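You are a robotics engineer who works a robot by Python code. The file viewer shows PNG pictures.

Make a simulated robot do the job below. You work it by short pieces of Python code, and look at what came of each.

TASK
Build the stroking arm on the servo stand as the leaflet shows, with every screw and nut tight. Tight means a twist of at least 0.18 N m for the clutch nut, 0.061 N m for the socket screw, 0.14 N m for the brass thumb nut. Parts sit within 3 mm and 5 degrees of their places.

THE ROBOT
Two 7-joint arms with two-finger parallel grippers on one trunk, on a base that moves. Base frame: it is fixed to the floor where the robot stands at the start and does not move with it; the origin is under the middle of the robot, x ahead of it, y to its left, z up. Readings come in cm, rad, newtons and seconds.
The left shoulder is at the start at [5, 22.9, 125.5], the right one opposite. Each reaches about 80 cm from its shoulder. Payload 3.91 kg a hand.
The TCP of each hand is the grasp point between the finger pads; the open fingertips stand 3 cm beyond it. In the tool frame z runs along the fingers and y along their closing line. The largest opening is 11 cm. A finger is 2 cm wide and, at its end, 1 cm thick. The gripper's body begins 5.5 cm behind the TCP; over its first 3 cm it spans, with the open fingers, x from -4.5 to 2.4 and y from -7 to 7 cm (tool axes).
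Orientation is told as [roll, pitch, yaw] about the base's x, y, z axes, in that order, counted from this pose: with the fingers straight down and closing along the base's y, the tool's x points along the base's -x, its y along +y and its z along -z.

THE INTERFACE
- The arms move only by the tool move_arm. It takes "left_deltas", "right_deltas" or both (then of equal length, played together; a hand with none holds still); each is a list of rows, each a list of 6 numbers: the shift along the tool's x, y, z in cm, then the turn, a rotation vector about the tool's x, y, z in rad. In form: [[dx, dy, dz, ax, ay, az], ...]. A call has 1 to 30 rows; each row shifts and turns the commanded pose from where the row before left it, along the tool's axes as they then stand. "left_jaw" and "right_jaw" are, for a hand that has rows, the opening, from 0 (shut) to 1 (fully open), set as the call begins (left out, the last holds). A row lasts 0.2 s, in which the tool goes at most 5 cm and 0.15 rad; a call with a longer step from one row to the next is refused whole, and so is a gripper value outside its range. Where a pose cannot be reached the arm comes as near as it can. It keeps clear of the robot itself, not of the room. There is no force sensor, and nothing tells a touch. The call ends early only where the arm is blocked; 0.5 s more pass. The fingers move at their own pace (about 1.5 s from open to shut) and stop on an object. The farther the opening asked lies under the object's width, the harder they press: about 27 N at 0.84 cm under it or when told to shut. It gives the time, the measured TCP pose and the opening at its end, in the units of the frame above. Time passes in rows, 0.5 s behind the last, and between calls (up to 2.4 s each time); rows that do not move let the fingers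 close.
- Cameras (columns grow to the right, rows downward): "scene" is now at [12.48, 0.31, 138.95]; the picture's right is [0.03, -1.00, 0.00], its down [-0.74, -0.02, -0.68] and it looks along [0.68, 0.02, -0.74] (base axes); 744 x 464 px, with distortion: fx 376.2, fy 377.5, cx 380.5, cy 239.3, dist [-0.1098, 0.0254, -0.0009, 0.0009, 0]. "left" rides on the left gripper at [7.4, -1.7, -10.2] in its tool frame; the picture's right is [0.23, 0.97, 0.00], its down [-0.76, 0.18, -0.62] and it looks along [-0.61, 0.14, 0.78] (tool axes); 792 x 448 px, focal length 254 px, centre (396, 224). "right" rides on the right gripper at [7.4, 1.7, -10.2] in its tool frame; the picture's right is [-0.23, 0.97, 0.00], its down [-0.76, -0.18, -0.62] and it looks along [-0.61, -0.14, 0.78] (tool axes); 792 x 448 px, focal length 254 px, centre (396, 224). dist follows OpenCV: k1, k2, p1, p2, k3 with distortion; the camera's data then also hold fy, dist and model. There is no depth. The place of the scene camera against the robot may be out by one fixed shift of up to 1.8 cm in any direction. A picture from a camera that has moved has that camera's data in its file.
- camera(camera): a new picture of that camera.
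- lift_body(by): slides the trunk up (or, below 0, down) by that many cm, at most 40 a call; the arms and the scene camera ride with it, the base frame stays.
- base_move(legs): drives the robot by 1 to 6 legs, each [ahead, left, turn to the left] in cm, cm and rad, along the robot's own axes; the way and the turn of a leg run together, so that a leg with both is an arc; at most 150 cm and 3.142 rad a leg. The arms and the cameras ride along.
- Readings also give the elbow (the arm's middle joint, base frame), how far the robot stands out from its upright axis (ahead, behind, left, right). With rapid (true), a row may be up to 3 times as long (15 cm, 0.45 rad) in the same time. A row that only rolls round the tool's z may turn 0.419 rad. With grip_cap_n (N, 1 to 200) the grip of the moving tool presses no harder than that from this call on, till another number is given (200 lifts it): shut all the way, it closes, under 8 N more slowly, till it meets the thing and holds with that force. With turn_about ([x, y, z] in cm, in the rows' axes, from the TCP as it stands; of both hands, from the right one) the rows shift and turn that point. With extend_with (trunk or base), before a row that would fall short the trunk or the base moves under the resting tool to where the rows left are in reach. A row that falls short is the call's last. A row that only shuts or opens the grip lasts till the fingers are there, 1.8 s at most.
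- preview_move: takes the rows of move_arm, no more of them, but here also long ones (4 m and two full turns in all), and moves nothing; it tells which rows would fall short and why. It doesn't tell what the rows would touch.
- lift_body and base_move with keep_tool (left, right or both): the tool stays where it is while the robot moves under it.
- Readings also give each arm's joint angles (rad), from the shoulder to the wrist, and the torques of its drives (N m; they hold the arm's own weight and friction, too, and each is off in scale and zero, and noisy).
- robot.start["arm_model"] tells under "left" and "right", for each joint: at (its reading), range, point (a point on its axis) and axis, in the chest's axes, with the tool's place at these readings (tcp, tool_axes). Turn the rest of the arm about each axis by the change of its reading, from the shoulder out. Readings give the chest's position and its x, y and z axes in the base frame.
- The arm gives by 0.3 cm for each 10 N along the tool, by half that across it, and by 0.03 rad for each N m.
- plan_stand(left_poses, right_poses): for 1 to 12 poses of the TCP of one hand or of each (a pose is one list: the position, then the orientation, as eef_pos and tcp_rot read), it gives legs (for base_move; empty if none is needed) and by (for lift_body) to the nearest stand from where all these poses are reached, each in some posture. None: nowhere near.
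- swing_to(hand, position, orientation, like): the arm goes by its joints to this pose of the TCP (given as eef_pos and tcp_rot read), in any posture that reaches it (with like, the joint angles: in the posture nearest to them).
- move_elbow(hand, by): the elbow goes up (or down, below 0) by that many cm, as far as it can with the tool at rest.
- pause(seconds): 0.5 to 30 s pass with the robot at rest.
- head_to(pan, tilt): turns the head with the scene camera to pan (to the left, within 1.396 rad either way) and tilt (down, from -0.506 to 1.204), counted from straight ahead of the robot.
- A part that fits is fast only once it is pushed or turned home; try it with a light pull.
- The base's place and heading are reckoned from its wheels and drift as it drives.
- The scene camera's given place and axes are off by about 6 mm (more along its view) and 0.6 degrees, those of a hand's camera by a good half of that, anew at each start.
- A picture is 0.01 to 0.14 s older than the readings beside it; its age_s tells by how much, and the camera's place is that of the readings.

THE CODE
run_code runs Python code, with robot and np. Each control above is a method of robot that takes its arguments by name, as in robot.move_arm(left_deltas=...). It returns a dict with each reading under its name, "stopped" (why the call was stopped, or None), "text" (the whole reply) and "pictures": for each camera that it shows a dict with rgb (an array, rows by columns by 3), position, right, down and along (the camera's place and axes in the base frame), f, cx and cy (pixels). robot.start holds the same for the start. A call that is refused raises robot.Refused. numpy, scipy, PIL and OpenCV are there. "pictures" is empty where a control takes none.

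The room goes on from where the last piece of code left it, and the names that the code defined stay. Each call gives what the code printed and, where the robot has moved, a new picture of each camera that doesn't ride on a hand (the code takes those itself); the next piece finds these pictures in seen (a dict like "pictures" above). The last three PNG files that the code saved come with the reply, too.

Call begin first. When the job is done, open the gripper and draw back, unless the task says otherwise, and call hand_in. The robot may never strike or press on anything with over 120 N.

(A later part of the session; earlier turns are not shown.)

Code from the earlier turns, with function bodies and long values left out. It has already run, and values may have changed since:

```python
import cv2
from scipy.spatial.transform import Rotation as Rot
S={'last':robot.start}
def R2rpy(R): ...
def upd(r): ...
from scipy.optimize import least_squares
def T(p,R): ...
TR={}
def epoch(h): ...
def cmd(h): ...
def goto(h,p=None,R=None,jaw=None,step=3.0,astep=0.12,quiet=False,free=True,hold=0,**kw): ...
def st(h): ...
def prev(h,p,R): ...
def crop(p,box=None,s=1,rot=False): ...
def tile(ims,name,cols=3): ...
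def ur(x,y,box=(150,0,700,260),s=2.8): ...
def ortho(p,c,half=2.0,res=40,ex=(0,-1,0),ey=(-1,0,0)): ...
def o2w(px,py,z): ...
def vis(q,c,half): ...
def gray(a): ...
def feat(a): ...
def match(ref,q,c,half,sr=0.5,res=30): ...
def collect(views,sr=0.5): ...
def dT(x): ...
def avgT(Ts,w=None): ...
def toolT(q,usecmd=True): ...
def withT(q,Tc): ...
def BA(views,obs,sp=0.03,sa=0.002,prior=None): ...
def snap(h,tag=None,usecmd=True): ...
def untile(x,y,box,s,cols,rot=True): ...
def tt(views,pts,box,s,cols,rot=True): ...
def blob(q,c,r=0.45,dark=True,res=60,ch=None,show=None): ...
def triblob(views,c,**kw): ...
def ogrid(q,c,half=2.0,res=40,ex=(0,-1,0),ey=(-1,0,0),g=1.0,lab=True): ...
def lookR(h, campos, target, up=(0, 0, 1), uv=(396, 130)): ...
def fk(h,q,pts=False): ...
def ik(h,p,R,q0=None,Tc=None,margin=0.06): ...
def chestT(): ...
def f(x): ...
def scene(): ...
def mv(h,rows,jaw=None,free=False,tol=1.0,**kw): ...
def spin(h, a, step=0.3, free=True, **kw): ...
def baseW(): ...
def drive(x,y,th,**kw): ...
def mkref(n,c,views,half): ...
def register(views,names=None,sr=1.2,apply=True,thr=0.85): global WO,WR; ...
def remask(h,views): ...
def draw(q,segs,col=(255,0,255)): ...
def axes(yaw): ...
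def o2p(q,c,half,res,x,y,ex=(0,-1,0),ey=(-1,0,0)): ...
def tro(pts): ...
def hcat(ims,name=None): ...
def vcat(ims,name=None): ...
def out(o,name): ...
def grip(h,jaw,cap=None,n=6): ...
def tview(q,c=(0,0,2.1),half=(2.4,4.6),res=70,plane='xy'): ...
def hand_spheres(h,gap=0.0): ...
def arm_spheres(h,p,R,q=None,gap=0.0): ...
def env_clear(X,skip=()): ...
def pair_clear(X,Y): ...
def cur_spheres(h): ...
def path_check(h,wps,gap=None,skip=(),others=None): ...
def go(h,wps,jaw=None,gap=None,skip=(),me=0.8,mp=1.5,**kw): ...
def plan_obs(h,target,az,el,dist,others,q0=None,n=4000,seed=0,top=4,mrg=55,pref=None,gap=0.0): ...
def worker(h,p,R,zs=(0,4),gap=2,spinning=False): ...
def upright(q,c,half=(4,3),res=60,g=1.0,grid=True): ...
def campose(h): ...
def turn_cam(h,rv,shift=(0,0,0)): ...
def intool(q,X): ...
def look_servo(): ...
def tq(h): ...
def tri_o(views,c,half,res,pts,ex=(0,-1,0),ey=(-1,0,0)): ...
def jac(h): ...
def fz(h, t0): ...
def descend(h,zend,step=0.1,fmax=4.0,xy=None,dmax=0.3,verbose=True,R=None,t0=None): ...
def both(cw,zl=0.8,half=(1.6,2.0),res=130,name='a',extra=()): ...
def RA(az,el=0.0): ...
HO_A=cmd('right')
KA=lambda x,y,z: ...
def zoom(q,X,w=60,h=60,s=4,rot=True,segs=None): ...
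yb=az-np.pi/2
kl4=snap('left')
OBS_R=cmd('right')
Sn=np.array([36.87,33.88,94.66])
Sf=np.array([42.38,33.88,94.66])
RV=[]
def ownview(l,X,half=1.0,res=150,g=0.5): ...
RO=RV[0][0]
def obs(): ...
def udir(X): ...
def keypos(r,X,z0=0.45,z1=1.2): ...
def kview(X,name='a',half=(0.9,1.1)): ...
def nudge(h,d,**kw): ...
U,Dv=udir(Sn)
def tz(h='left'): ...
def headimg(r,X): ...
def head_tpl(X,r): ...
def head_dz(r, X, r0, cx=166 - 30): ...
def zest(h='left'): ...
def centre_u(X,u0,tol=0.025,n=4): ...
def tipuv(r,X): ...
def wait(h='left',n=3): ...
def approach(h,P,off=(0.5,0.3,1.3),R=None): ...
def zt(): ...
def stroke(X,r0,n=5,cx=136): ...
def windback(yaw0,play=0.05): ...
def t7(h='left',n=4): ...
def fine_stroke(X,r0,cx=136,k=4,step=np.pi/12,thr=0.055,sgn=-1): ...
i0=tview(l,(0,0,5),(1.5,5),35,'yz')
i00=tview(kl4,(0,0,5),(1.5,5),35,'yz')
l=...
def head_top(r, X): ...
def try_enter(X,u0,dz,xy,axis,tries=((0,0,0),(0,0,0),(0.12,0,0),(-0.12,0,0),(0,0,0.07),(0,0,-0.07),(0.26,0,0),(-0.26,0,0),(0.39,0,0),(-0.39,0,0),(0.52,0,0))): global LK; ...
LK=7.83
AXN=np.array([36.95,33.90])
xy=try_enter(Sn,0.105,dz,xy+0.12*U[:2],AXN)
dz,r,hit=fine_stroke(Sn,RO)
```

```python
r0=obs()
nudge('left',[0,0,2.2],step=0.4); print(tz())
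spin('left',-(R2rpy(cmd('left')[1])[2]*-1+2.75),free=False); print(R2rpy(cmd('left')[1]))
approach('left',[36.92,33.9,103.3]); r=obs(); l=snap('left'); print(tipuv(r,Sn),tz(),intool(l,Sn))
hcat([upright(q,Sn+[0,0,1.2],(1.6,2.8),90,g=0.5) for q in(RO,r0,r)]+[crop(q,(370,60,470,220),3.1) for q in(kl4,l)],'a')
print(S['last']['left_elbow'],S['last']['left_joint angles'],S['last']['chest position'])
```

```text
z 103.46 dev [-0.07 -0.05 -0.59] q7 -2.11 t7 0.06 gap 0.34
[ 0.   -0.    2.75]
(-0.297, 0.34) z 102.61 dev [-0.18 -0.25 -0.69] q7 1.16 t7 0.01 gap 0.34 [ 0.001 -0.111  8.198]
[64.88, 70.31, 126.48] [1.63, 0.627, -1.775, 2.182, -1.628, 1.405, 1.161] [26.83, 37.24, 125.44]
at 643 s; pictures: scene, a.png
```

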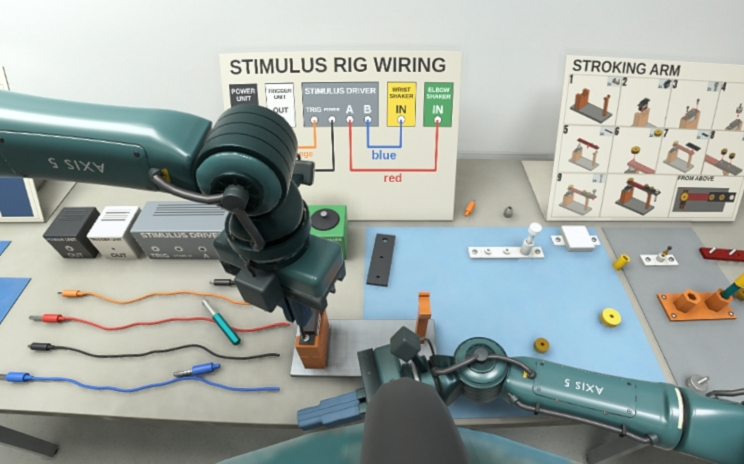

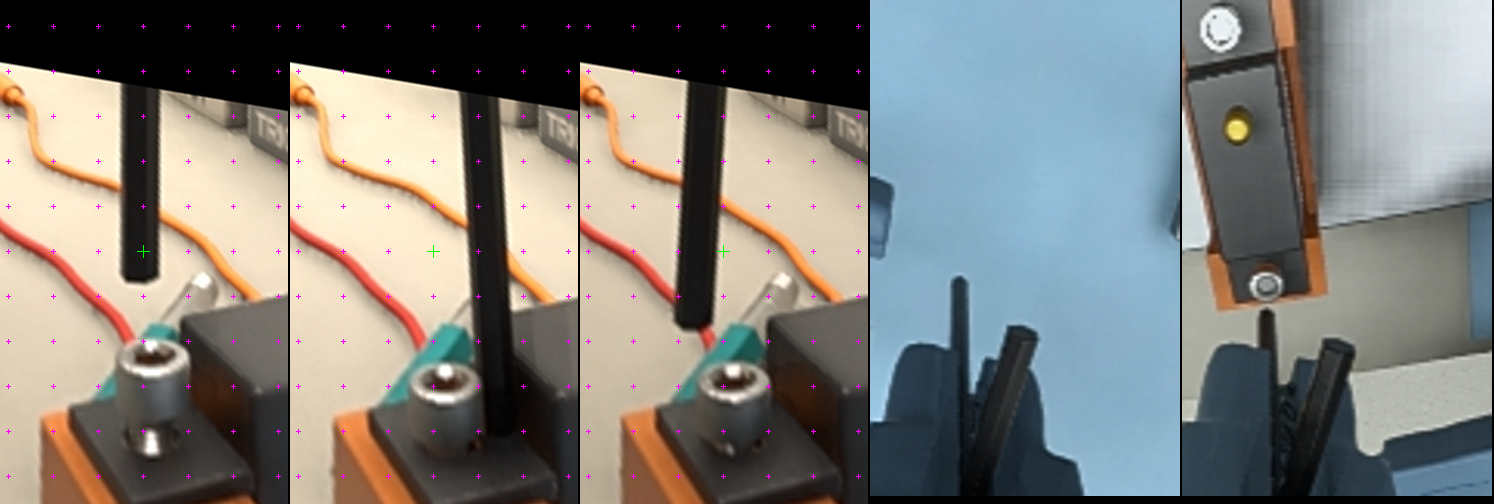

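```python
nudge('left',[0,0,3],step=1)
def devm(h='left'):
    q=snap(h,usecmd=False); return (q['T'][:3,3]-cmd(h)[0]).round(2)
def updown(): mv('left',[[0,0,-1,0,0,0],[0]*6,[0,0,0.5,0,0,0],[0,0,0.5,0,0,0]]); return devm()
print('start',updown(),updown())
for i in range(6): mv('left',[[0,0,-0.004,0,0,0]]*30,tol=2)
print('tiny rows up 0.72',updown(),updown())
P=cmd('left')[0]
for i in range(4):
    for k in range(3): approach('left',P)
    print('approaches',devm(),S['last']['chest position'])
for i in range(2):
    for k in range(10): mv('left',[[0]*6])
    print('zero calls',devm())
```

```text
start [-0.13 -0.05 -0.68] [-0.15 -0.05 -0.71]
!! STOPPED/SHORT None [-0.091 -0.142 -1.29 ] [ 0.001 -0.    -0.002]
Traceback (most recent call last):
  File "code87", line 8, in <module>
    print('tiny rows up 0.72',updown(),updown())
                              ~~~~~~^^
  File "code87", line 5, in updown
    def updown(): mv('left',[[0,0,-1,0,0,0],[0]*6,[0,0,0.5,0,0,0],[0,0,0.5,0,0,0]]); return devm()
                  ~~^^^^^^^^^^^^^^^^^^^^^^^^^^^^^^^^^^^^^^^^^^^^^^^^^^^^^^^^^^^^^^^
  File "code29", line 13, in mv
    print('!! STOPPED/SHORT',r['stopped'],d,a); epoch(h); S['bad']=True; raise RuntimeError('move fell short')
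                                                                         ^^^^^^^^^^^^^^^^^^^^^^^^^^^^^^^^^^^^^
RuntimeError: move fell short
at 684 s; pictures: scene
```

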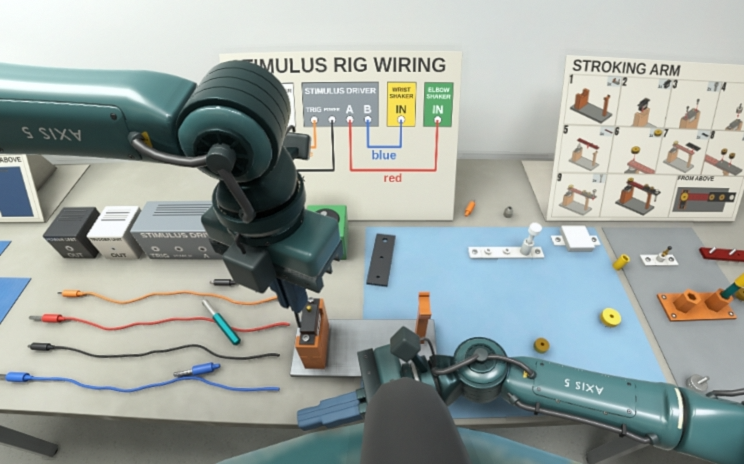

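```python
def raw(rows):
    upd(robot.move_arm(left_deltas=[[float(x) for x in w] for w in rows]))
def meas():
    raw([[0,0,-1,0,0,0],[0]*6,[0,0,0.5,0,0,0],[0,0,0.5,0,0,0]]); q=snap('left',usecmd=False); return q['T']
a=meas()
for v,n in[(-0.006,4),(0.014,4),(-0.024,2),(0.034,1)]:
    for i in range(n): raw([[0,0,v,0,0,0]]*30)
    b=meas(); print(v,'asked',-v*30*n,'got',(b[2,3]-a[2,3]).round(2)); a=b
for v,n in[(0.0004,3),(-0.0014,2)]:
    for i in range(n): raw([[0,0,0,0,0,v]]*30)
    b=meas(); print(v,'asked',v*30*n,'got',Rot.from_matrix(a[:3,:3].T@b[:3,:3]).as_rotvec()); a=b
epoch('left'); st('left')
```

```text
-0.006 asked 0.72 got 1.14
0.014 asked -1.68 got -1.21
-0.024 asked 1.44 got 1.27
0.034 asked -1.02 got -1.01
0.0004 asked 0.036000000000000004 got [0.001 0.    0.026]
-0.0014 asked -0.084 got [ 0.    -0.002 -0.08 ]
l t 789.7 pos [ 36.9   33.83 106.  ] rpy [ 0.001 -0.001  2.803] dev [0. 0. 0.] [0. 0. 0.] gap 0.34 q [ 1.69  0.64 -1.71  2.19 -1.53  1.46  1.2 ]
at 790 s; pictures: scene
```

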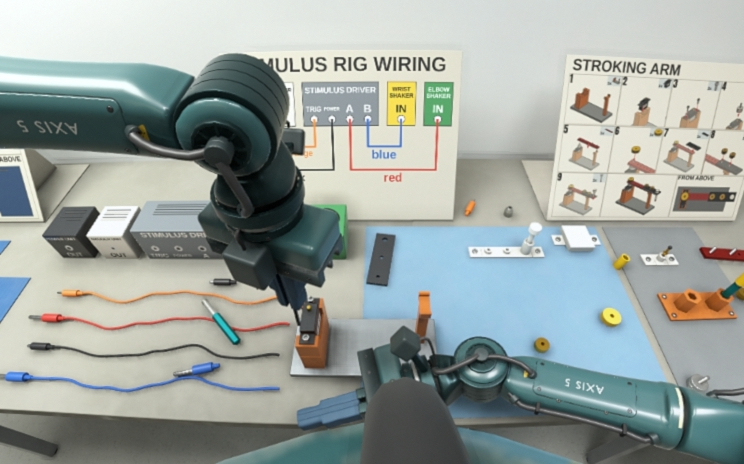

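```python
def quant(rows):
    I=np.eye(4);Q=np.eye(4);o=[]
    for w in rows:
        I=I@T(w[:3],Rot.from_rotvec(w[3:]).as_matrix()); D=np.linalg.inv(Q)@I
        t=np.round(D[:3,3],2); a=np.round(Rot.from_matrix(D[:3,:3]).as_rotvec(),4)
        if not np.any(w[:5]): t=np.zeros(3); a[:2]=0
        o.append([float(x) for x in np.r_[t,a]]); Q=Q@T(t,Rot.from_rotvec(a).as_matrix())
    return o
_mv=mv
def mv(h,rows,jaw=None,free=False,**kw): return _mv(h,quant([np.array(w,float) for w in rows]),jaw,free,**kw)
def refit(h):
    t=TR[h]; obs=t['obs'][-16:]; T0=t['T0']; Tc=T0@t['A']; Ai=np.linalg.inv(t['A'])
    rel=[Ai@A for A,M in obs]
    def f(x):
        X=Tc@T(x[:3],Rot.from_rotvec(x[3:]).as_matrix()); out=[]
        for B,(A,M) in zip(rel,obs):
            Y=X@B; out+=list((Y[:3,3]-M[:3,3])/0.08)+list(Rot.from_matrix(Y[:3,:3].T@M[:3,:3]).as_rotvec()/0.003)
        return np.array(out)
    x=least_squares(f,np.zeros(6),loss='soft_l1').x
    t['T0']=Tc@T(x[:3],Rot.from_rotvec(x[3:]).as_matrix())@Ai
epoch('left');epoch('right')
goto('left',[39,34,110],[0,0,2.75]); spin('left',2.75-yb)
p,R=OBS_R; pa,Ra_=HO_A
go('right',[(p+[0,0,2.5],R),(p+[0,-12,4],R),([33,4,99],R),(pa-Ra_[:,2]*6,Ra_)],gap=0,step=2.5)
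grip('right',0.22,n=3)
go('left',[([43.05,9,110],[0,0,yb]),([43.05,8.4,103.45],[0,0,yb])],step=2)
goto('right',pa-Ra_[:,2]*2.2,step=1.5)
kd=snap('right'); l=snap('left'); ex,ey=axes(yb)
cB=pa+Ra_[:,2]*2.35
hcat([ogrid(kd,cB+[0,0,3],(3.8,5.5),60,-ey,(0,0,-1),g=.5),ogrid(l,cB-[0,0,1.2],(3,3),80,ex,ey,g=.5)],'a')
```

```text
l t 790.6 pos [ 38.98  34.12 109.92] rpy [ 0.001 -0.002  2.753] dev [-0.01  0.06 -0.04] [0.    0.001 0.001] gap 0.34 q [ 1.75  0.64 -1.64  2.11 -1.43  1.53  1.08]
env 2.1 post | other arm 10.6 | ik 0.00 q [ 0.39  1.08 -0.9   1.47 -0.28  1.22 -2.06] | every row is in reach
r t 798.6 pos [42.58 -0.14 97.12] rpy [-1.616  1.567  3.03 ] dev [ 0.   -0.13  0.1 ] [0.001 0.004 0.004] gap 0.0 q [ 0.37  1.06 -0.86  1.47 -0.3   1.23 -2.04]
r t 799.7 pos [42.58 -0.13 97.12] rpy [-1.558  1.569  3.084] dev [ 0.   -0.12  0.1 ] [0.    0.002 0.   ] gap 2.37 q [ 0.37  1.06 -0.86  1.47 -0.3   1.23 -2.04]
env 8.4 chest | other arm 5.2 | ik 0.00 q [ 1.55 -0.22 -1.65  1.25 -1.56  1.49 -1.74] | every row is in reach
l t 803.9 pos [ 43.19   8.24 103.43] rpy [ 0.003 -0.003 -0.076] dev [ 0.12 -0.14 -0.01] [ 0.002 -0.002 -0.005] gap 0.34 q [ 1.56 -0.23 -1.66  1.24 -1.56  1.49 -1.75]
r t 805.0 pos [42.82  3.82 97.01] rpy [-1.524  1.568  3.12 ] dev [-0.01  0.    0.01] [0.    0.002 0.002] gap 2.37 q [ 0.4   1.03 -0.91  1.54 -0.32  1.12 -2.03]
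at 805 s; pictures: scene, a.png
```

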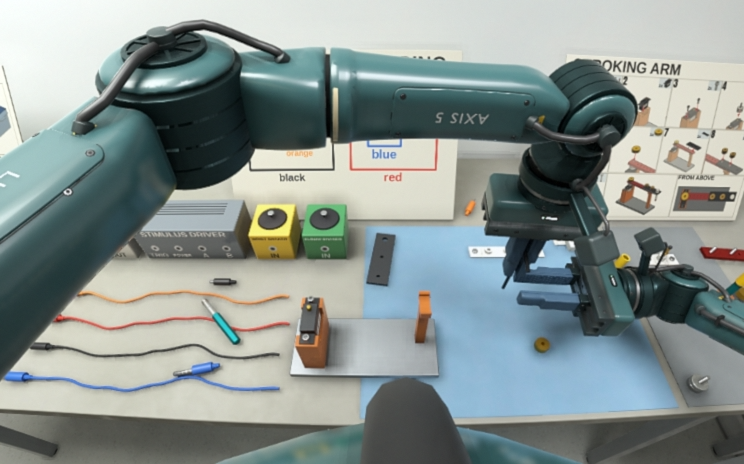

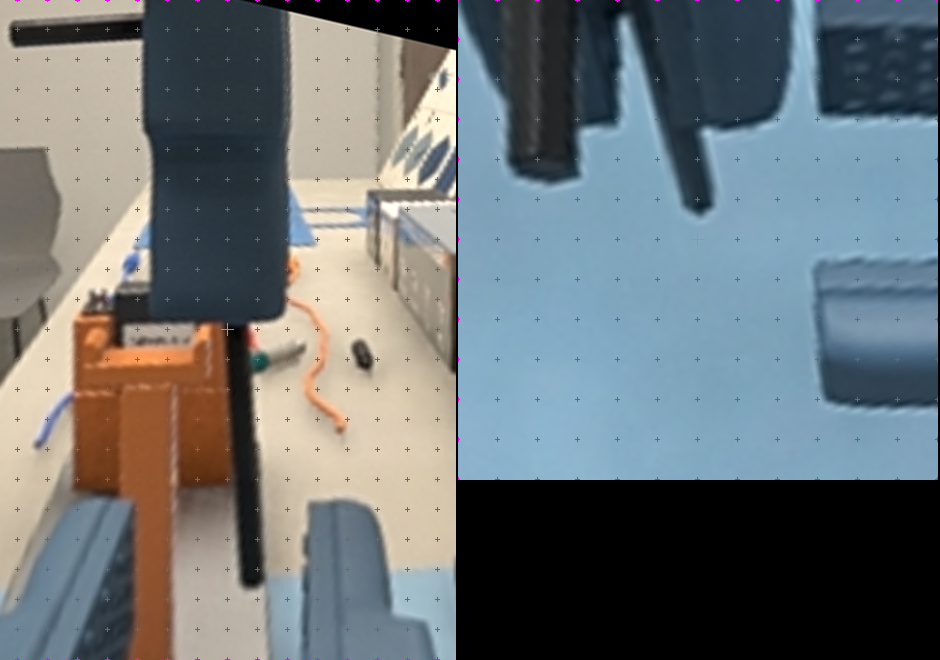

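```python
goto('right',pa-ey*0.33,step=0.7); grip('right',0,cap=200)
grip('left',0.13,n=3); cB=cmd('right')[0]+Ra_[:,2]*2.35
goto('left',[cB[0],cB[1]+0.03,102.3],step=0.4)
kd=snap('right'); l=snap('left')
hcat([ogrid(kd,cB+[0,0,4],(3.8,5),70,-ey,(0,0,-1),g=.5),tview(l,(0,0,-2.4),(2.5,4.2),80)],'a'); print(intool(l,cB))
```

```text
r t 806.0 pos [43.36  5.9  97.03] rpy [-1.571  1.569  3.074] dev [ 0.03 -0.06  0.03] [0.    0.001 0.002] gap 2.37 q [ 0.42  0.99 -0.92  1.56 -0.34  1.07 -2.  ]
r t 807.8 pos [43.35  6.12 97.08] rpy [ 1.557  1.56  -0.077] dev [0.02 0.16 0.08] [-0.001 -0.012  0.007] gap 0.38 q [ 0.42  0.99 -0.92  1.56 -0.35  1.07 -2.01]
l t 808.8 pos [ 43.17   8.22 103.45] rpy [ 0.003 -0.005 -0.077] dev [ 0.1  -0.15  0.01] [ 0.002 -0.004 -0.006] gap 1.47 q [ 1.56 -0.23 -1.66  1.24 -1.56  1.49 -1.75]
l t 810.0 pos [ 43.55   8.26 102.43] rpy [ 0.003 -0.005 -0.077] dev [ 0.04 -0.05  0.11] [ 0.002 -0.003 -0.005] gap 1.47 q [ 1.54 -0.24 -1.67  1.22 -1.57  1.47 -1.77]
[0.062 0.031 5.391]
at 810 s; pictures: scene, a.png
```

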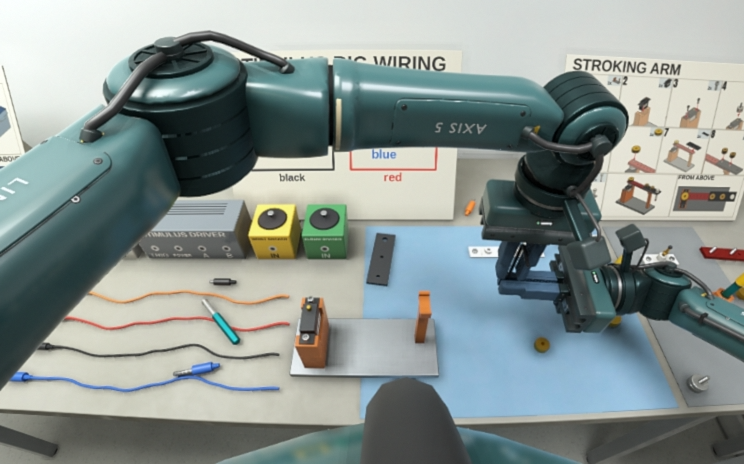

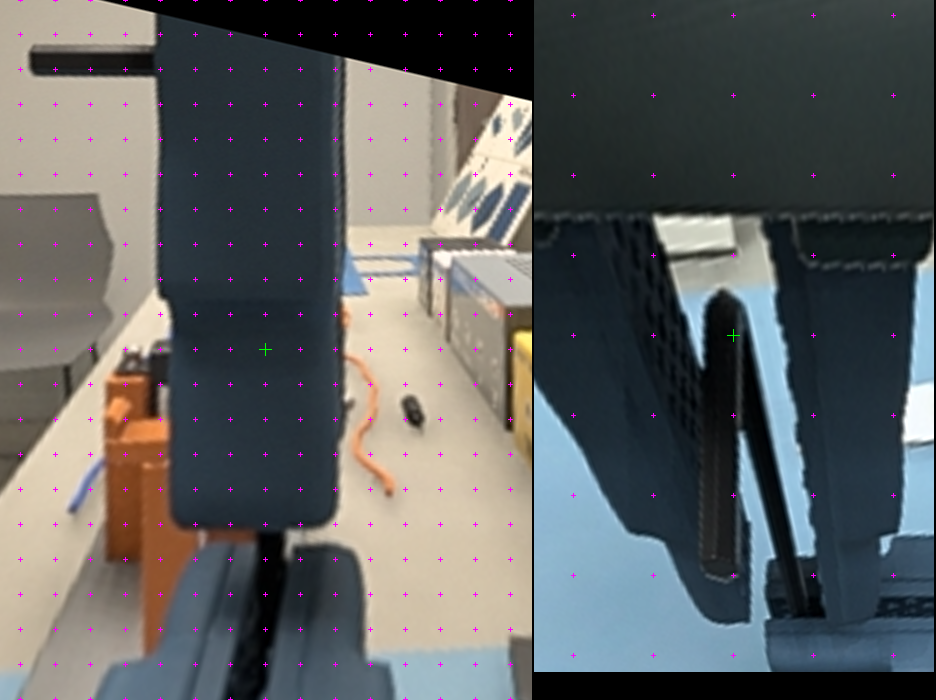

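```python
nudge('left',[0,0.08,0]); grip('left',0,cap=200); grip('right',0.2,n=3)
p,R=cmd('right'); goto('right',p-R[:,2]*2.3,step=1); kd=snap('right'); kl4=snap('left')
cB=kl4['T'][:3,3]+kl4['T'][:3,2]*4.5
hcat([ogrid(kd,cB,(2,2.8),100,-ey,(0,0,-1),g=.5),tview(kl4,(0,0,6.6),(1.5,1.5),150),crop(kl4,(370,60,470,220),3.1)],'a')
```

```text
l t 811.8 pos [ 43.53   8.38 102.22] rpy [-0.001 -0.005 -0.075] dev [ 0.02 -0.01 -0.1 ] [-0.002 -0.003 -0.003] gap 0.36 q [ 1.54 -0.23 -1.67  1.22 -1.57  1.47 -1.76]
r t 813.0 pos [43.41  6.05 97.08] rpy [-1.333  1.568 -2.971] dev [0.07 0.09 0.08] [-0.     0.002  0.002] gap 2.23 q [ 0.42  0.99 -0.92  1.56 -0.34  1.07 -2.  ]
r t 814.1 pos [43.22  3.72 97.08] rpy [-1.396  1.568 -3.036] dev [0.04 0.04 0.07] [0.    0.002 0.   ] gap 2.23 q [ 0.41  1.02 -0.9   1.52 -0.32  1.13 -2.02]
at 814 s; pictures: scene, a.png
```

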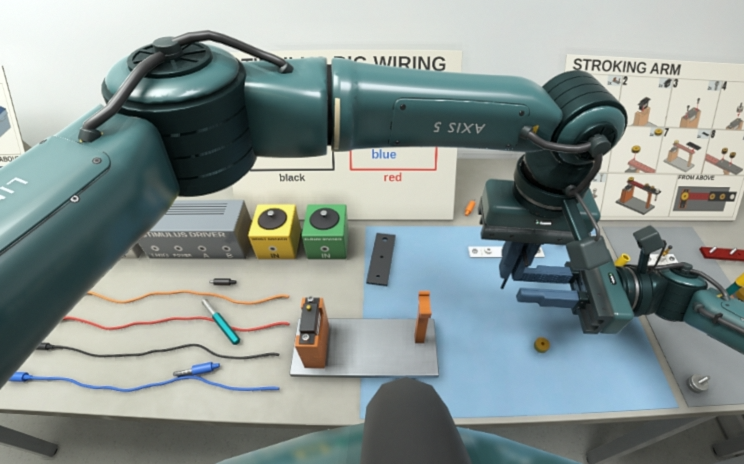

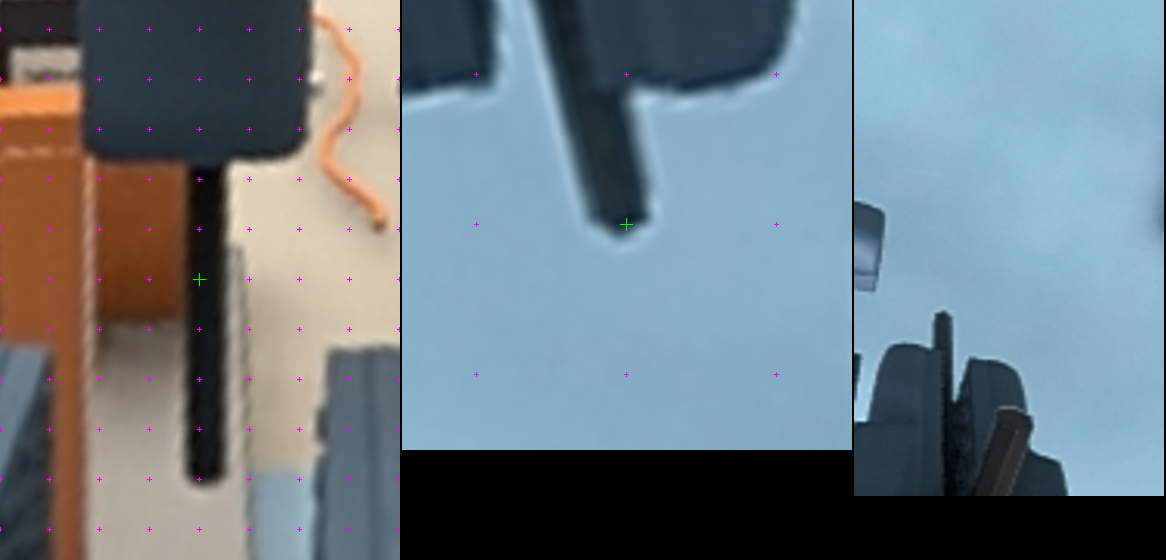

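```python
p,R=cmd('right'); goto('right',p-R[:,2]*4,step=1.5,jaw=0)
go('left',[([43.3,9,108],[0,0,0]),([39.6,33.9,108],[0,0,0])],step=2.5); spin('left',-2.75)
p,R=OBS_R
go('right',[([33,4,99],R),(p+[0,-12,4],R),(p+[0,0,2.5],R),(p,R)],gap=0,step=2.5)
RO_old=RO; RO=snap('right'); LK=6.52
go('left',[([36.9,33.9,103],[0,0,2.75])],step=1.5)
dz=-0.26; X=Sn+[0,0,dz]; ims=[]
for k in range(2):
    approach('left',[36.9,33.9,X[2]+LK+0.3]); ims+=kview(X,None,(0.7,0.9)); print(tz(),tipuv(obs(),X),zt())
hcat(ims+[upright(RO,Sf,(0.7,0.9),170,g=0.5)],'a')
```

```text
r t 815.0 pos [42.87 -0.32 97.03] rpy [-1.388  1.568 -3.029] dev [-0.03 -0.01  0.02] [ 0.     0.002 -0.001] gap 0.0 q [ 0.38  1.07 -0.87  1.46 -0.3   1.24 -2.04]
env 7.9 post | other arm 6.5 | ik 0.00 q [ 1.65  0.63 -1.6   2.09 -1.51  1.55 -1.68] | every row is in reach
l t 818.7 pos [ 39.53  33.79 107.98] rpy [ 0.    -0.001  0.002] dev [-0.05 -0.09 -0.01] [ 0.    -0.001  0.001] gap 0.36 q [ 1.66  0.63 -1.62  2.1  -1.51  1.54 -1.68]
env 2.1 post | other arm 9.7 | ik 0.00 q [ 0.49  0.58 -1.34  1.81 -0.99  0.59 -1.58] | every row is in reach
r t 826.7 pos [28.17 30.92 91.9 ] rpy [-0.298  1.391 -1.631] dev [-0.01  0.04 -0.03] [-0.002 -0.002  0.   ] gap 0.0 q [ 0.49  0.57 -1.34  1.81 -1.01  0.59 -1.57]
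env 6.2 tower | other arm 7.3 | ik 0.00 q [ 1.61  0.64 -1.74  2.18 -1.63  1.44  1.15] | every row is in reach
l t 827.8 pos [ 36.84  33.75 103.03] rpy [0.    0.005 2.745] dev [-0.06 -0.14  0.02] [-0.002 -0.004 -0.005] gap 0.36 q [ 1.6   0.64 -1.73  2.18 -1.64  1.44  1.16]
key u 0.193
z 101.26 dev [ 0.02 -0.19  0.04] q7 1.16 t7 0.07 gap 0.36 (0.19, 0.28) 101.24466155636077
key u 0.180
z 101.09 dev [-0.05 -0.01 -0.13] q7 1.16 t7 0.07 gap 0.36 (0.177, 0.22) 101.18465552872311
at 833 s; pictures: scene, a.png
```

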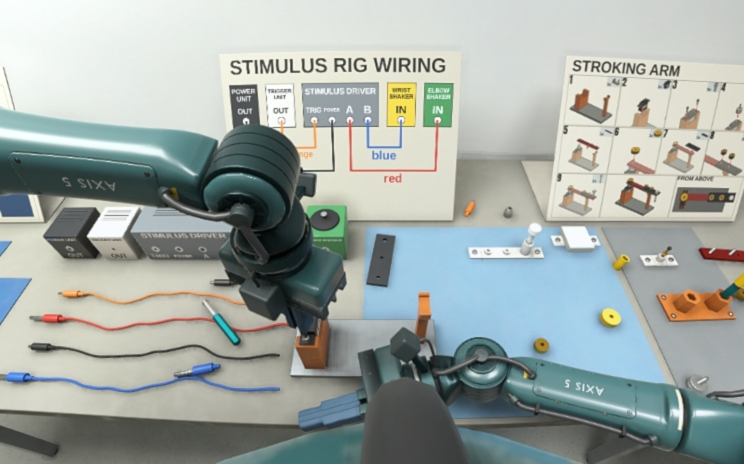

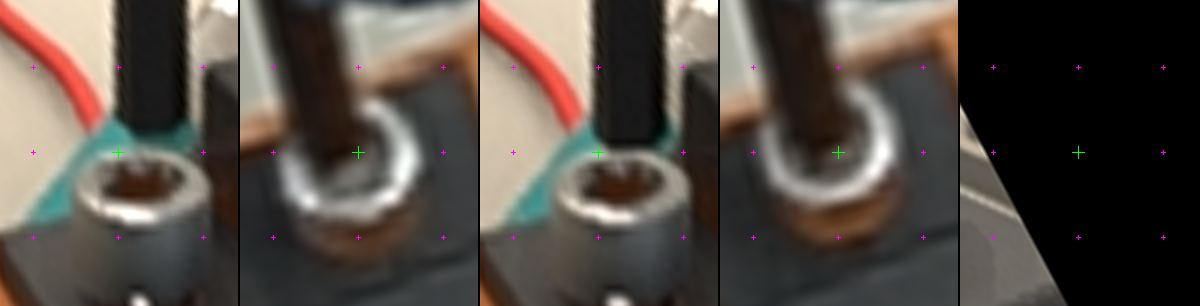

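```python
xy=np.array([36.89,33.99]); U,Dv=udir(X)
approach('left',[*xy,X[2]+LK+0.25]); ims=kview(X,None,(0.7,0.9)); print(zt()); T0q=np.mean([tq('left')]+[np.array(upd(robot.pause(seconds=.5))['left_joint torques']) for i in range(3)],0)
descend('left',X[2]+LK-0.4,step=0.1,fmax=3,t0=T0q); print(tz(),'depth',X[2]+LK-zt())
hcat(ims+kview(X,None,(0.7,0.9)),'a')
```

```text
key u 0.120
101.1174280196388
descend [(101.07, 101.15, 0.8), (100.97, 100.97, 1.2), (100.87, 100.97, 0.2), (100.77, 100.94, 1.8), (100.67, 100.6, 1.9), (100.57, 100.56, 2.6), (100.52, 100.56, 3.9)]
z 100.56 dev [-0.09 -0.14  0.04] q7 1.16 t7 0.10 gap 0.36 depth 0.3155103105587358
key u 0.100
at 840 s; pictures: scene, a.png
```

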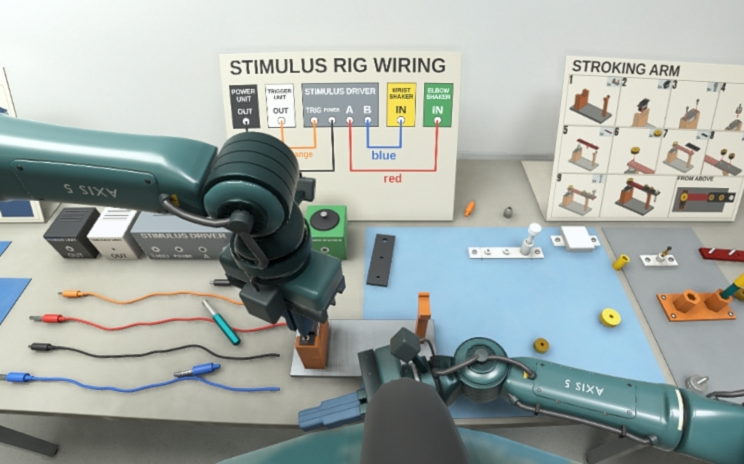

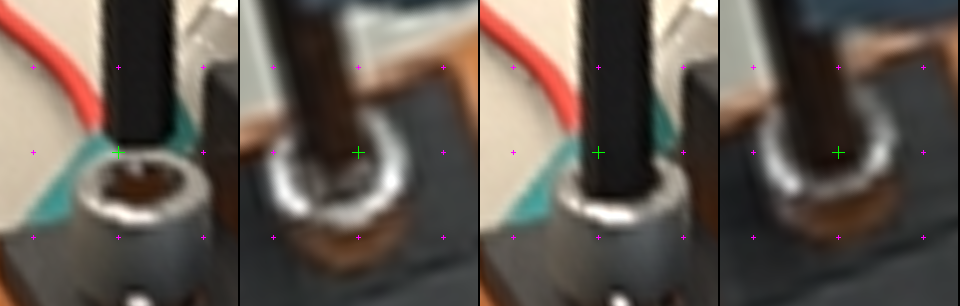

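```python
def rimz(r,X,u0):
    a=upright(r,X+[0,0,-0.3],(0.8,1.0),150,grid=False).astype(float).mean(2); c=int(round(119.5+u0*150))
    col=cv2.GaussianBlur(a[:,c-22:c+23].mean(1)[:,None],(0,0),2)[:,0]; g=np.diff(col); j=90+np.argmin(g[90:215])
    return round(float(-0.3-(j-149.5)/150),3)
def fine_stroke(X,u0,ang=4*np.pi/3,step=np.pi/24,thr=0.05,base=0.02):
    log=[]; hit=False
    for i in range(int(round(ang/step))):
        if S['last']['left_joint angles'][6]-step<-2.985: print('limit'); break
        mv('left',[[0,0,0.01 if i%5==4 else 0,0,0,step]]); t=base-t7(n=1)
        if t>thr*0.7: t=base-t7(n=7)
        log.append(round(t,2))
        if t>thr or S['last']['left_finger_gap']>0.43: hit=True; break
    r=obs(); print(log); print(tz(),'turned',round(len(log)*step,2),'rim',rimz(r,X,u0),'HIT' if hit else ''); return r,hit
print(rimz(RO_old,Sn,0.11),rimz(RO,Sn,0.135),rimz(obs(),Sn,0.135))
nudge('left',[0,0,0.04]); mv('left',[[0]*6]*2,grip_cap_n=18)
r,hit=fine_stroke(Sn,0.135,ang=np.pi*4/3-np.pi/12); hcat([headimg(RO,Sn),headimg(r,Sn)],'a')
```

```text
-0.183 -0.55 -0.463
[0.02, 0.0, 0.0, 0.03, 0.03, 0.0, 0.01, -0.02, 0.01, 0.0, 0.0, 0.01, 0.0, 0.01, 0.02, 0.0, 0.01, 0.01, 0.0, -0.02, 0.01, -0.0, -0.01, 0.01, -0.0, 0.01, 0.01, -0.0, 0.01, 0.02]
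z 100.48 dev [-0.09 -0.08 -0.02] q7 -2.76 t7 0.00 gap 0.37 turned 3.93 rim -0.55
at 894 s; pictures: scene, a.png
```

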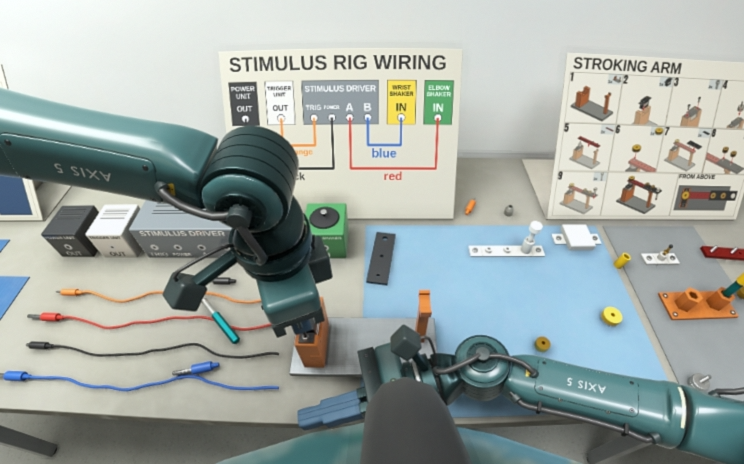

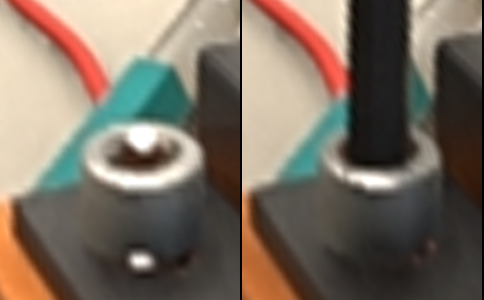

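```python
def tqm(h,n=4): return np.mean([tq(h)]+[np.array(upd(robot.pause(seconds=.5))[h+'_joint torques']) for i in range(n-1)],0)
def enter(X,u0,xy,tries=3):
    U,Dv=udir(X); xy=np.array(xy,float); ztop=X[2]+LK
    for t in range(tries):
        for k in range(3):
            approach('left',[*xy,ztop+0.25]); u=keypos(obs(),X,0.6,1.2)
            if abs(u-u0)<0.04 or k==2: break
            xy=xy+0.7*(u0-u)*U[:2]
        ims=kview(X,None,(0.7,0.8)); t0=tqm('left',3)
        descend('left',ztop-0.4,step=0.1,fmax=3.2,t0=t0,verbose=False); dep=ztop-zt(); u2=keypos(obs(),X,0.6,1.2)
        print('u %.2f %.2f depth %.2f cmd %.2f'%(u,u2,dep,ztop-cmd('left')[0][2]))
        if dep<0.24 and abs(u2-u0)<0.07:
            for j in range(8):
                spin('left',0.13 if j else -0.13,free=False)
                if j in(1,4) and cmd('left')[0][2]>ztop-0.33: nudge('left',[0,0,-0.06])
                dep=ztop-zt()
                if dep>0.24: break
            print(' after turning',j,round(dep,2))
        if 0.24<=dep<0.5 and abs(keypos(obs(),X,0.6,1.2)-u0)<0.1:
            goto('left',[*xy,ztop-dep-0.03],free=False,quiet=True); return xy,ims+kview(X,None,(0.7,0.8))
        hcat(ims+kview(X,None,(0.7,0.8)),'b'); nudge('left',[0,0,0.9],step=0.3)
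        raise RuntimeError('no entry')
dz=-0.32; X=Sn+[0,0,dz]
windback(1.3); xy,ims=enter(X,0.12,xy)
r,hit=fine_stroke(Sn,0.135); hcat(ims+[headimg(r,Sn)],'a')
```

```text
key u 0.097
u 0.09 0.12 depth 0.14 cmd 0.15
 after turning 3 0.24
key u 0.090
[0.03, 0.03, 0.03, 0.02, 0.03, -0.03, 0.0, 0.01, -0.01, 0.01, -0.02, 0.01, -0.0, 0.03, -0.01, 0.0, -0.03, 0.03, 0.0, 0.03, 0.03, 0.02, -0.02, 0.01, 0.0, 0.02, 0.0, 0.01, 0.01, -0.03, 0.03, 0.03]
z 100.49 dev [-0.05 -0.06 -0.04] q7 -2.97 t7 -0.01 gap 0.37 turned 4.19 rim -0.59
at 957 s; pictures: scene, a.png
```

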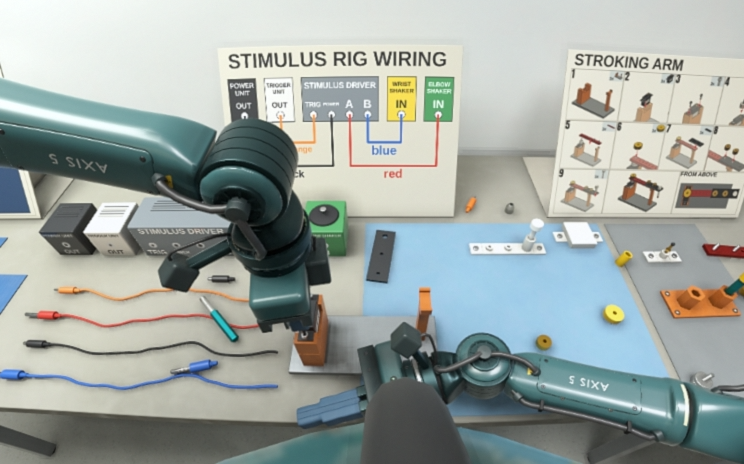

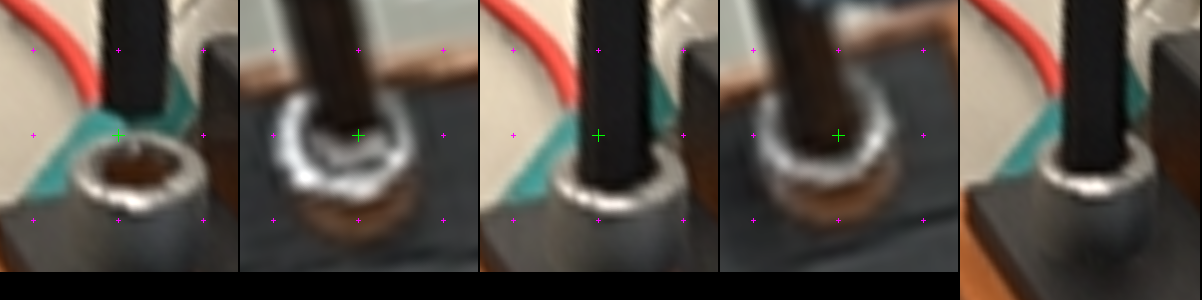

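```python
dz=-0.36; X=Sn+[0,0,dz]
windback(1.3); xy,ims=enter(X,0.115,xy)
r,hit=fine_stroke(Sn,0.135,ang=np.pi*4/3); hcat(ims+[headimg(r,Sn)],'a')
```

```text
key u 0.090
u 0.09 0.10 depth 0.37 cmd 0.40
key u 0.097
[0.01, -0.01, 0.02, 0.0, 0.02, 0.02, 0.01, 0.0, 0.0, -0.02, 0.02, 0.0, 0.02, 0.01, 0.01, 0.03, 0.01, 0.03, 0.02, 0.05, 0.04, 0.05, 0.05, 0.08]
z 100.38 dev [ 0.1  -0.13 -0.01] q7 -1.87 t7 -0.05 gap 0.37 turned 3.14 rim -0.63 HIT
at 1027 s; pictures: scene, a.png
```

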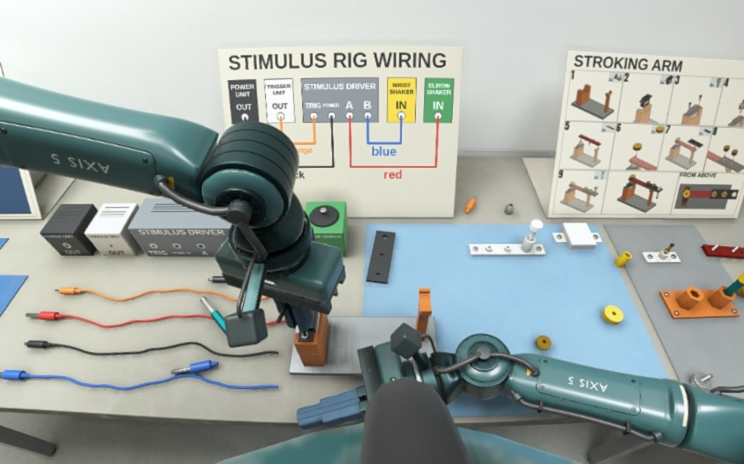

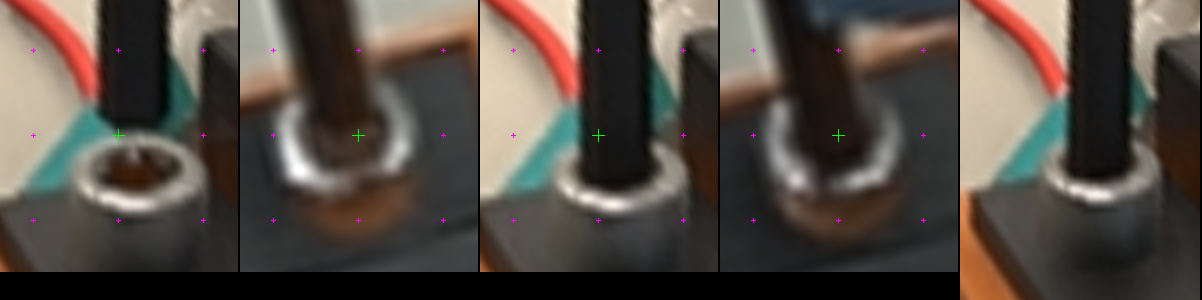

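```python
def tighten(h,target,base,step=0.08,n=20,maxn=10):
    for i in range(maxn):
        t=base-t7(h,n); print('t %.3f'%t,tz(h))
        if t>=target or S['last'][h+'_joint angles'][6]<-2.9: break
        spin(h,step,free=False)
    return t
tighten('left',0.105,0.012)
```

```text
t 0.040 z 100.38 dev [ 0.1  -0.13 -0.01] q7 -1.87 t7 0.02 gap 0.37
t 0.055 z 100.38 dev [ 0.11 -0.13 -0.01] q7 -1.95 t7 0.00 gap 0.37
t 0.044 z 100.38 dev [ 0.06 -0.13 -0.01] q7 -2.02 t7 -0.02 gap 0.37
t 0.052 z 100.37 dev [ 0.07 -0.11 -0.02] q7 -2.10 t7 0.02 gap 0.37
t 0.069 z 100.37 dev [ 0.07 -0.11 -0.02] q7 -2.19 t7 0.00 gap 0.39
t 0.061 z 100.37 dev [ 0.09 -0.1  -0.02] q7 -2.27 t7 -0.02 gap 0.36
t 0.070 z 100.37 dev [ 0.07 -0.09 -0.02] q7 -2.35 t7 -0.05 gap 0.38
t 0.076 z 100.42 dev [-0.05 -0.07  0.03] q7 -2.44 t7 -0.04 gap 0.38
t 0.068 z 100.42 dev [-0.05 -0.07  0.03] q7 -2.51 t7 -0.01 gap 0.40
t 0.072 z 100.42 dev [-0.04 -0.07  0.03] q7 -2.59 t7 -0.04 gap 0.38
at 1132 s; pictures: scene
```

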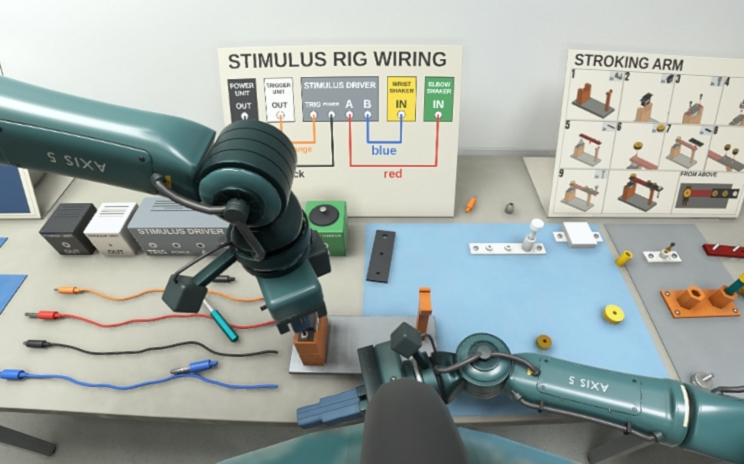

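```python
spin('left',-0.08,free=False)
dz=-0.41; X=Sn+[0,0,dz]
windback(1.3,play=0.0); print('free',t7('left',25)); xy,ims=enter(X,0.115,xy)
tighten('left',0.105,0.012,step=0.15,n=16,maxn=12); hcat(ims+[headimg(obs(),Sn)],'a')
```

```text
free 0.0284
key u 0.110
u 0.11 0.14 depth -0.04 cmd 0.15
 after turning 7 -0.09
key u 0.227
Traceback (most recent call last):
  File "code98", line 4, in <module>
    windback(1.3,play=0.0); print('free',t7('left',25)); xy,ims=enter(X,0.115,xy)
                                                                ~~~~~^^^^^^^^^^^^
  File "code95", line 23, in enter
    raise RuntimeError('no entry')
RuntimeError: no entry
at 1165 s; pictures: scene, b.png
```

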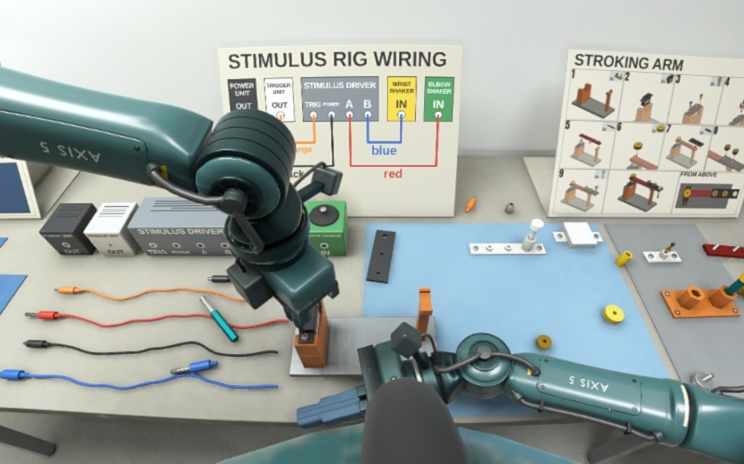

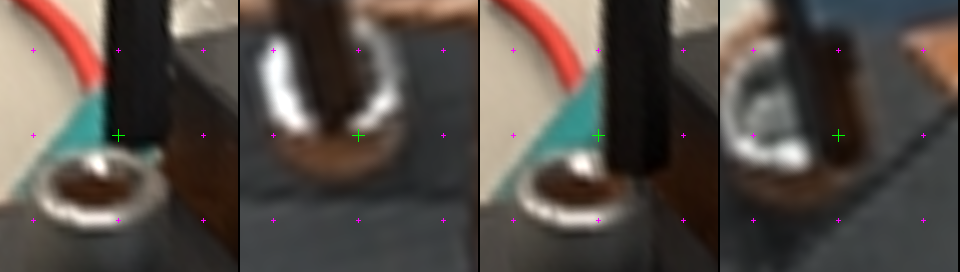

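```python
print(S['last']['head pan, tilt'],baseW(),S['last']['chest position'],S['last']['chest axes'])
nudge('left',[0,0,3],step=1); r=obs()
go('left',[([39,33.9,106],[0,0,3.0])]); l1=snap('left')
go('left',[([41,31,107],[0,0,1.57])]); l2=snap('left')
sc=scene()
hcat([ogrid(l1,[39.62,33.87,93.65],(2.2,4.6),70),ogrid(l2,[39.62,33.87,93.65],(2.2,4.6),70),vcat([crop(q,(430,0,792,200),1.6) for q in(RO,r)])],'a')
```

```text
[0.0, 0.852] [ 3.195 23.438 -0.   ] [26.87, 37.09, 124.49] [[0.9836, -0.1805, 0.0], [0.1805, 0.9836, 0.0], [0.0, 0.0, 1.0]]
env 8.0 tower | other arm 8.7 | ik 0.00 q [ 1.84  0.6  -1.88  2.11 -1.45  1.33  1.32] | every row is in reach
l t 1167.6 pos [ 39.06  33.95 105.95] rpy [ 0.004 -0.005  3.006] dev [ 0.05  0.04 -0.04] [-0.003  0.005  0.006] gap 0.35 q [ 1.84  0.6  -1.88  2.11 -1.45  1.32  1.32]
env 9.3 tower | other arm 9.0 | ik 0.00 q [ 1.79  0.51 -1.8   2.   -1.44  1.39 -0.12] | every row is in reach
l t 1170.4 pos [ 41.08  30.95 107.  ] rpy [ 0.005 -0.003  1.574] dev [ 0.07 -0.04  0.  ] [0.003 0.005 0.004] gap 0.35 q [ 1.78  0.51 -1.78  1.99 -1.44  1.4  -0.12]
at 1170 s; pictures: scene, a.png
```

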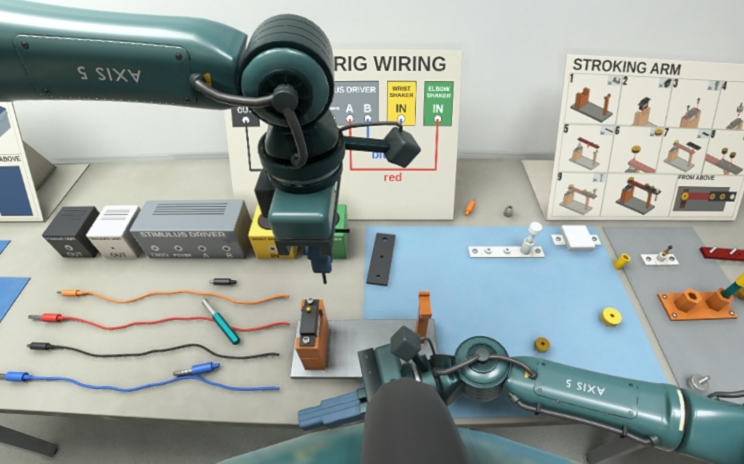

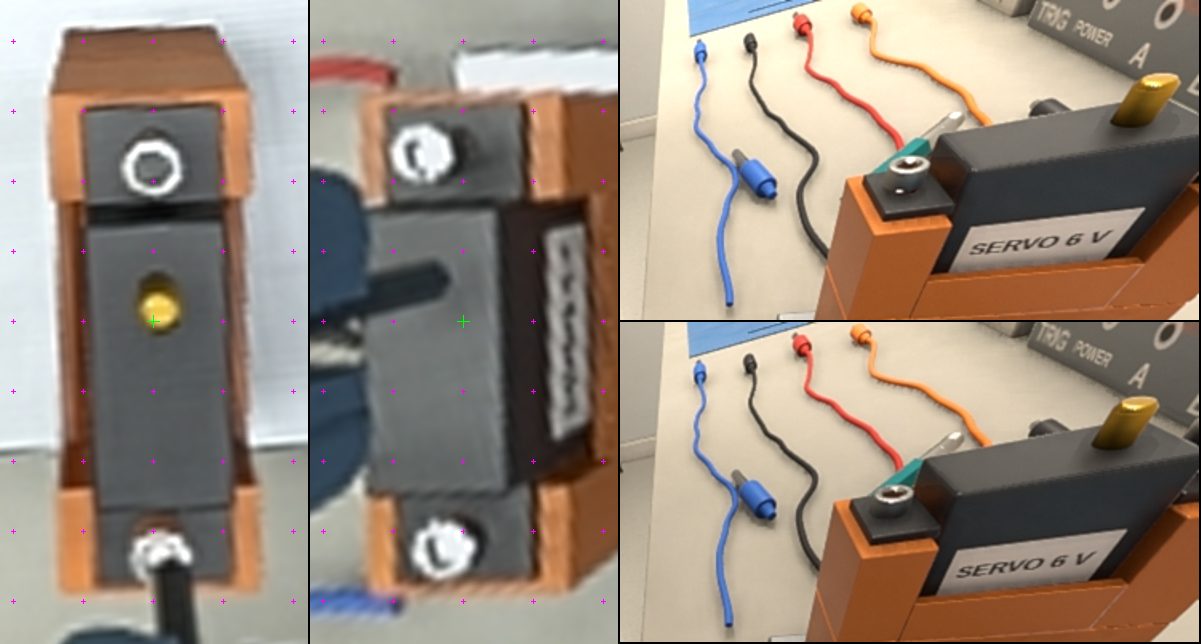

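```python
c0=np.array([39.62,33.87,93.65]); a=([l1,l2],c0,(2.2,4.6),70)
Sn2,e=tri_o(*a,[(161,553),(441,549)]); print(Sn2,e)
Sf2,e=tri_o(*a,[(152,166),(421,154)]); print(Sf2,e)
X=np.array([Sn2[0],Sn2[1],94.25])
go('left',[([X[0],X[1],104],[0,0,2.9])]); xy=X[:2]+[0.02,0.09]
approach('left',[*xy,X[2]+LK+0.25]); ims=kview(X,'a',(0.8,0.9)); print(zt())
```

```text
[36.631 33.808 94.442] [0.045, 0.045]
[42.069 33.936 94.791] [0.019, 0.019]
env 7.2 tower | other arm 8.0 | ik 0.00 q [ 1.78  0.61 -1.88  2.2  -1.54  1.32  1.32] | every row is in reach
l t 1173.3 pos [ 36.63  33.66 103.92] rpy [0.002 0.003 2.9  ] dev [ 0.   -0.14 -0.07] [-0.002 -0.002 -0.   ] gap 0.35 q [ 1.79  0.6  -1.89  2.2  -1.54  1.31  1.32]
key u -0.063
100.94452778845344
at 1176 s; pictures: scene, a.png
```

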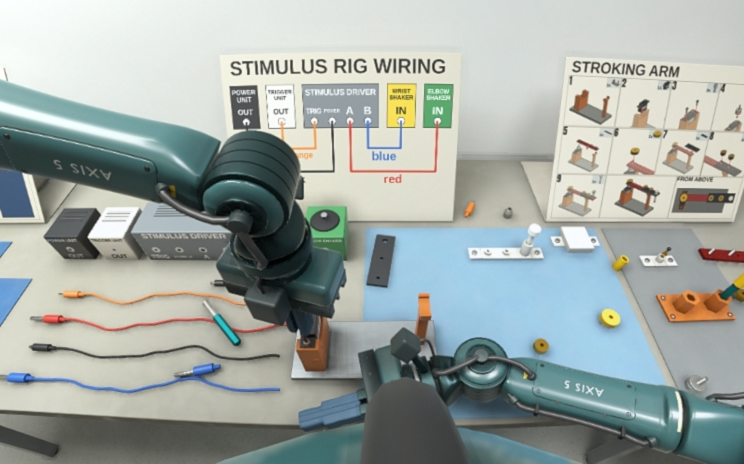

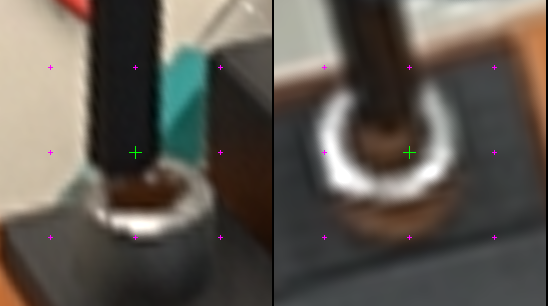

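```python
nudge('left',[0,0,1.5],step=0.5); l=snap('left'); r=obs()
ims=[tview(q,(0,0,6.6),(0.8,1.2),130) for q in(kl4,l)]+[upright(r,X+[0,0,1.6],(0.8,1.9),82,g=0.5)]
print(tipuv(r,X+[0,0,1.3]),zt())
U,Dv=udir(X); xy=xy+0.13*U[:2]+0.02*Dv[:2]
approach('left',[*xy,X[2]+LK+0.25]); hcat(ims+kview(X,None,(0.8,0.9)),'a'); print(zt())
```

```text
(-0.11, 0.367) 102.50204297503971
key u 0.060
100.98905530755832
at 1180 s; pictures: scene, a.png
```

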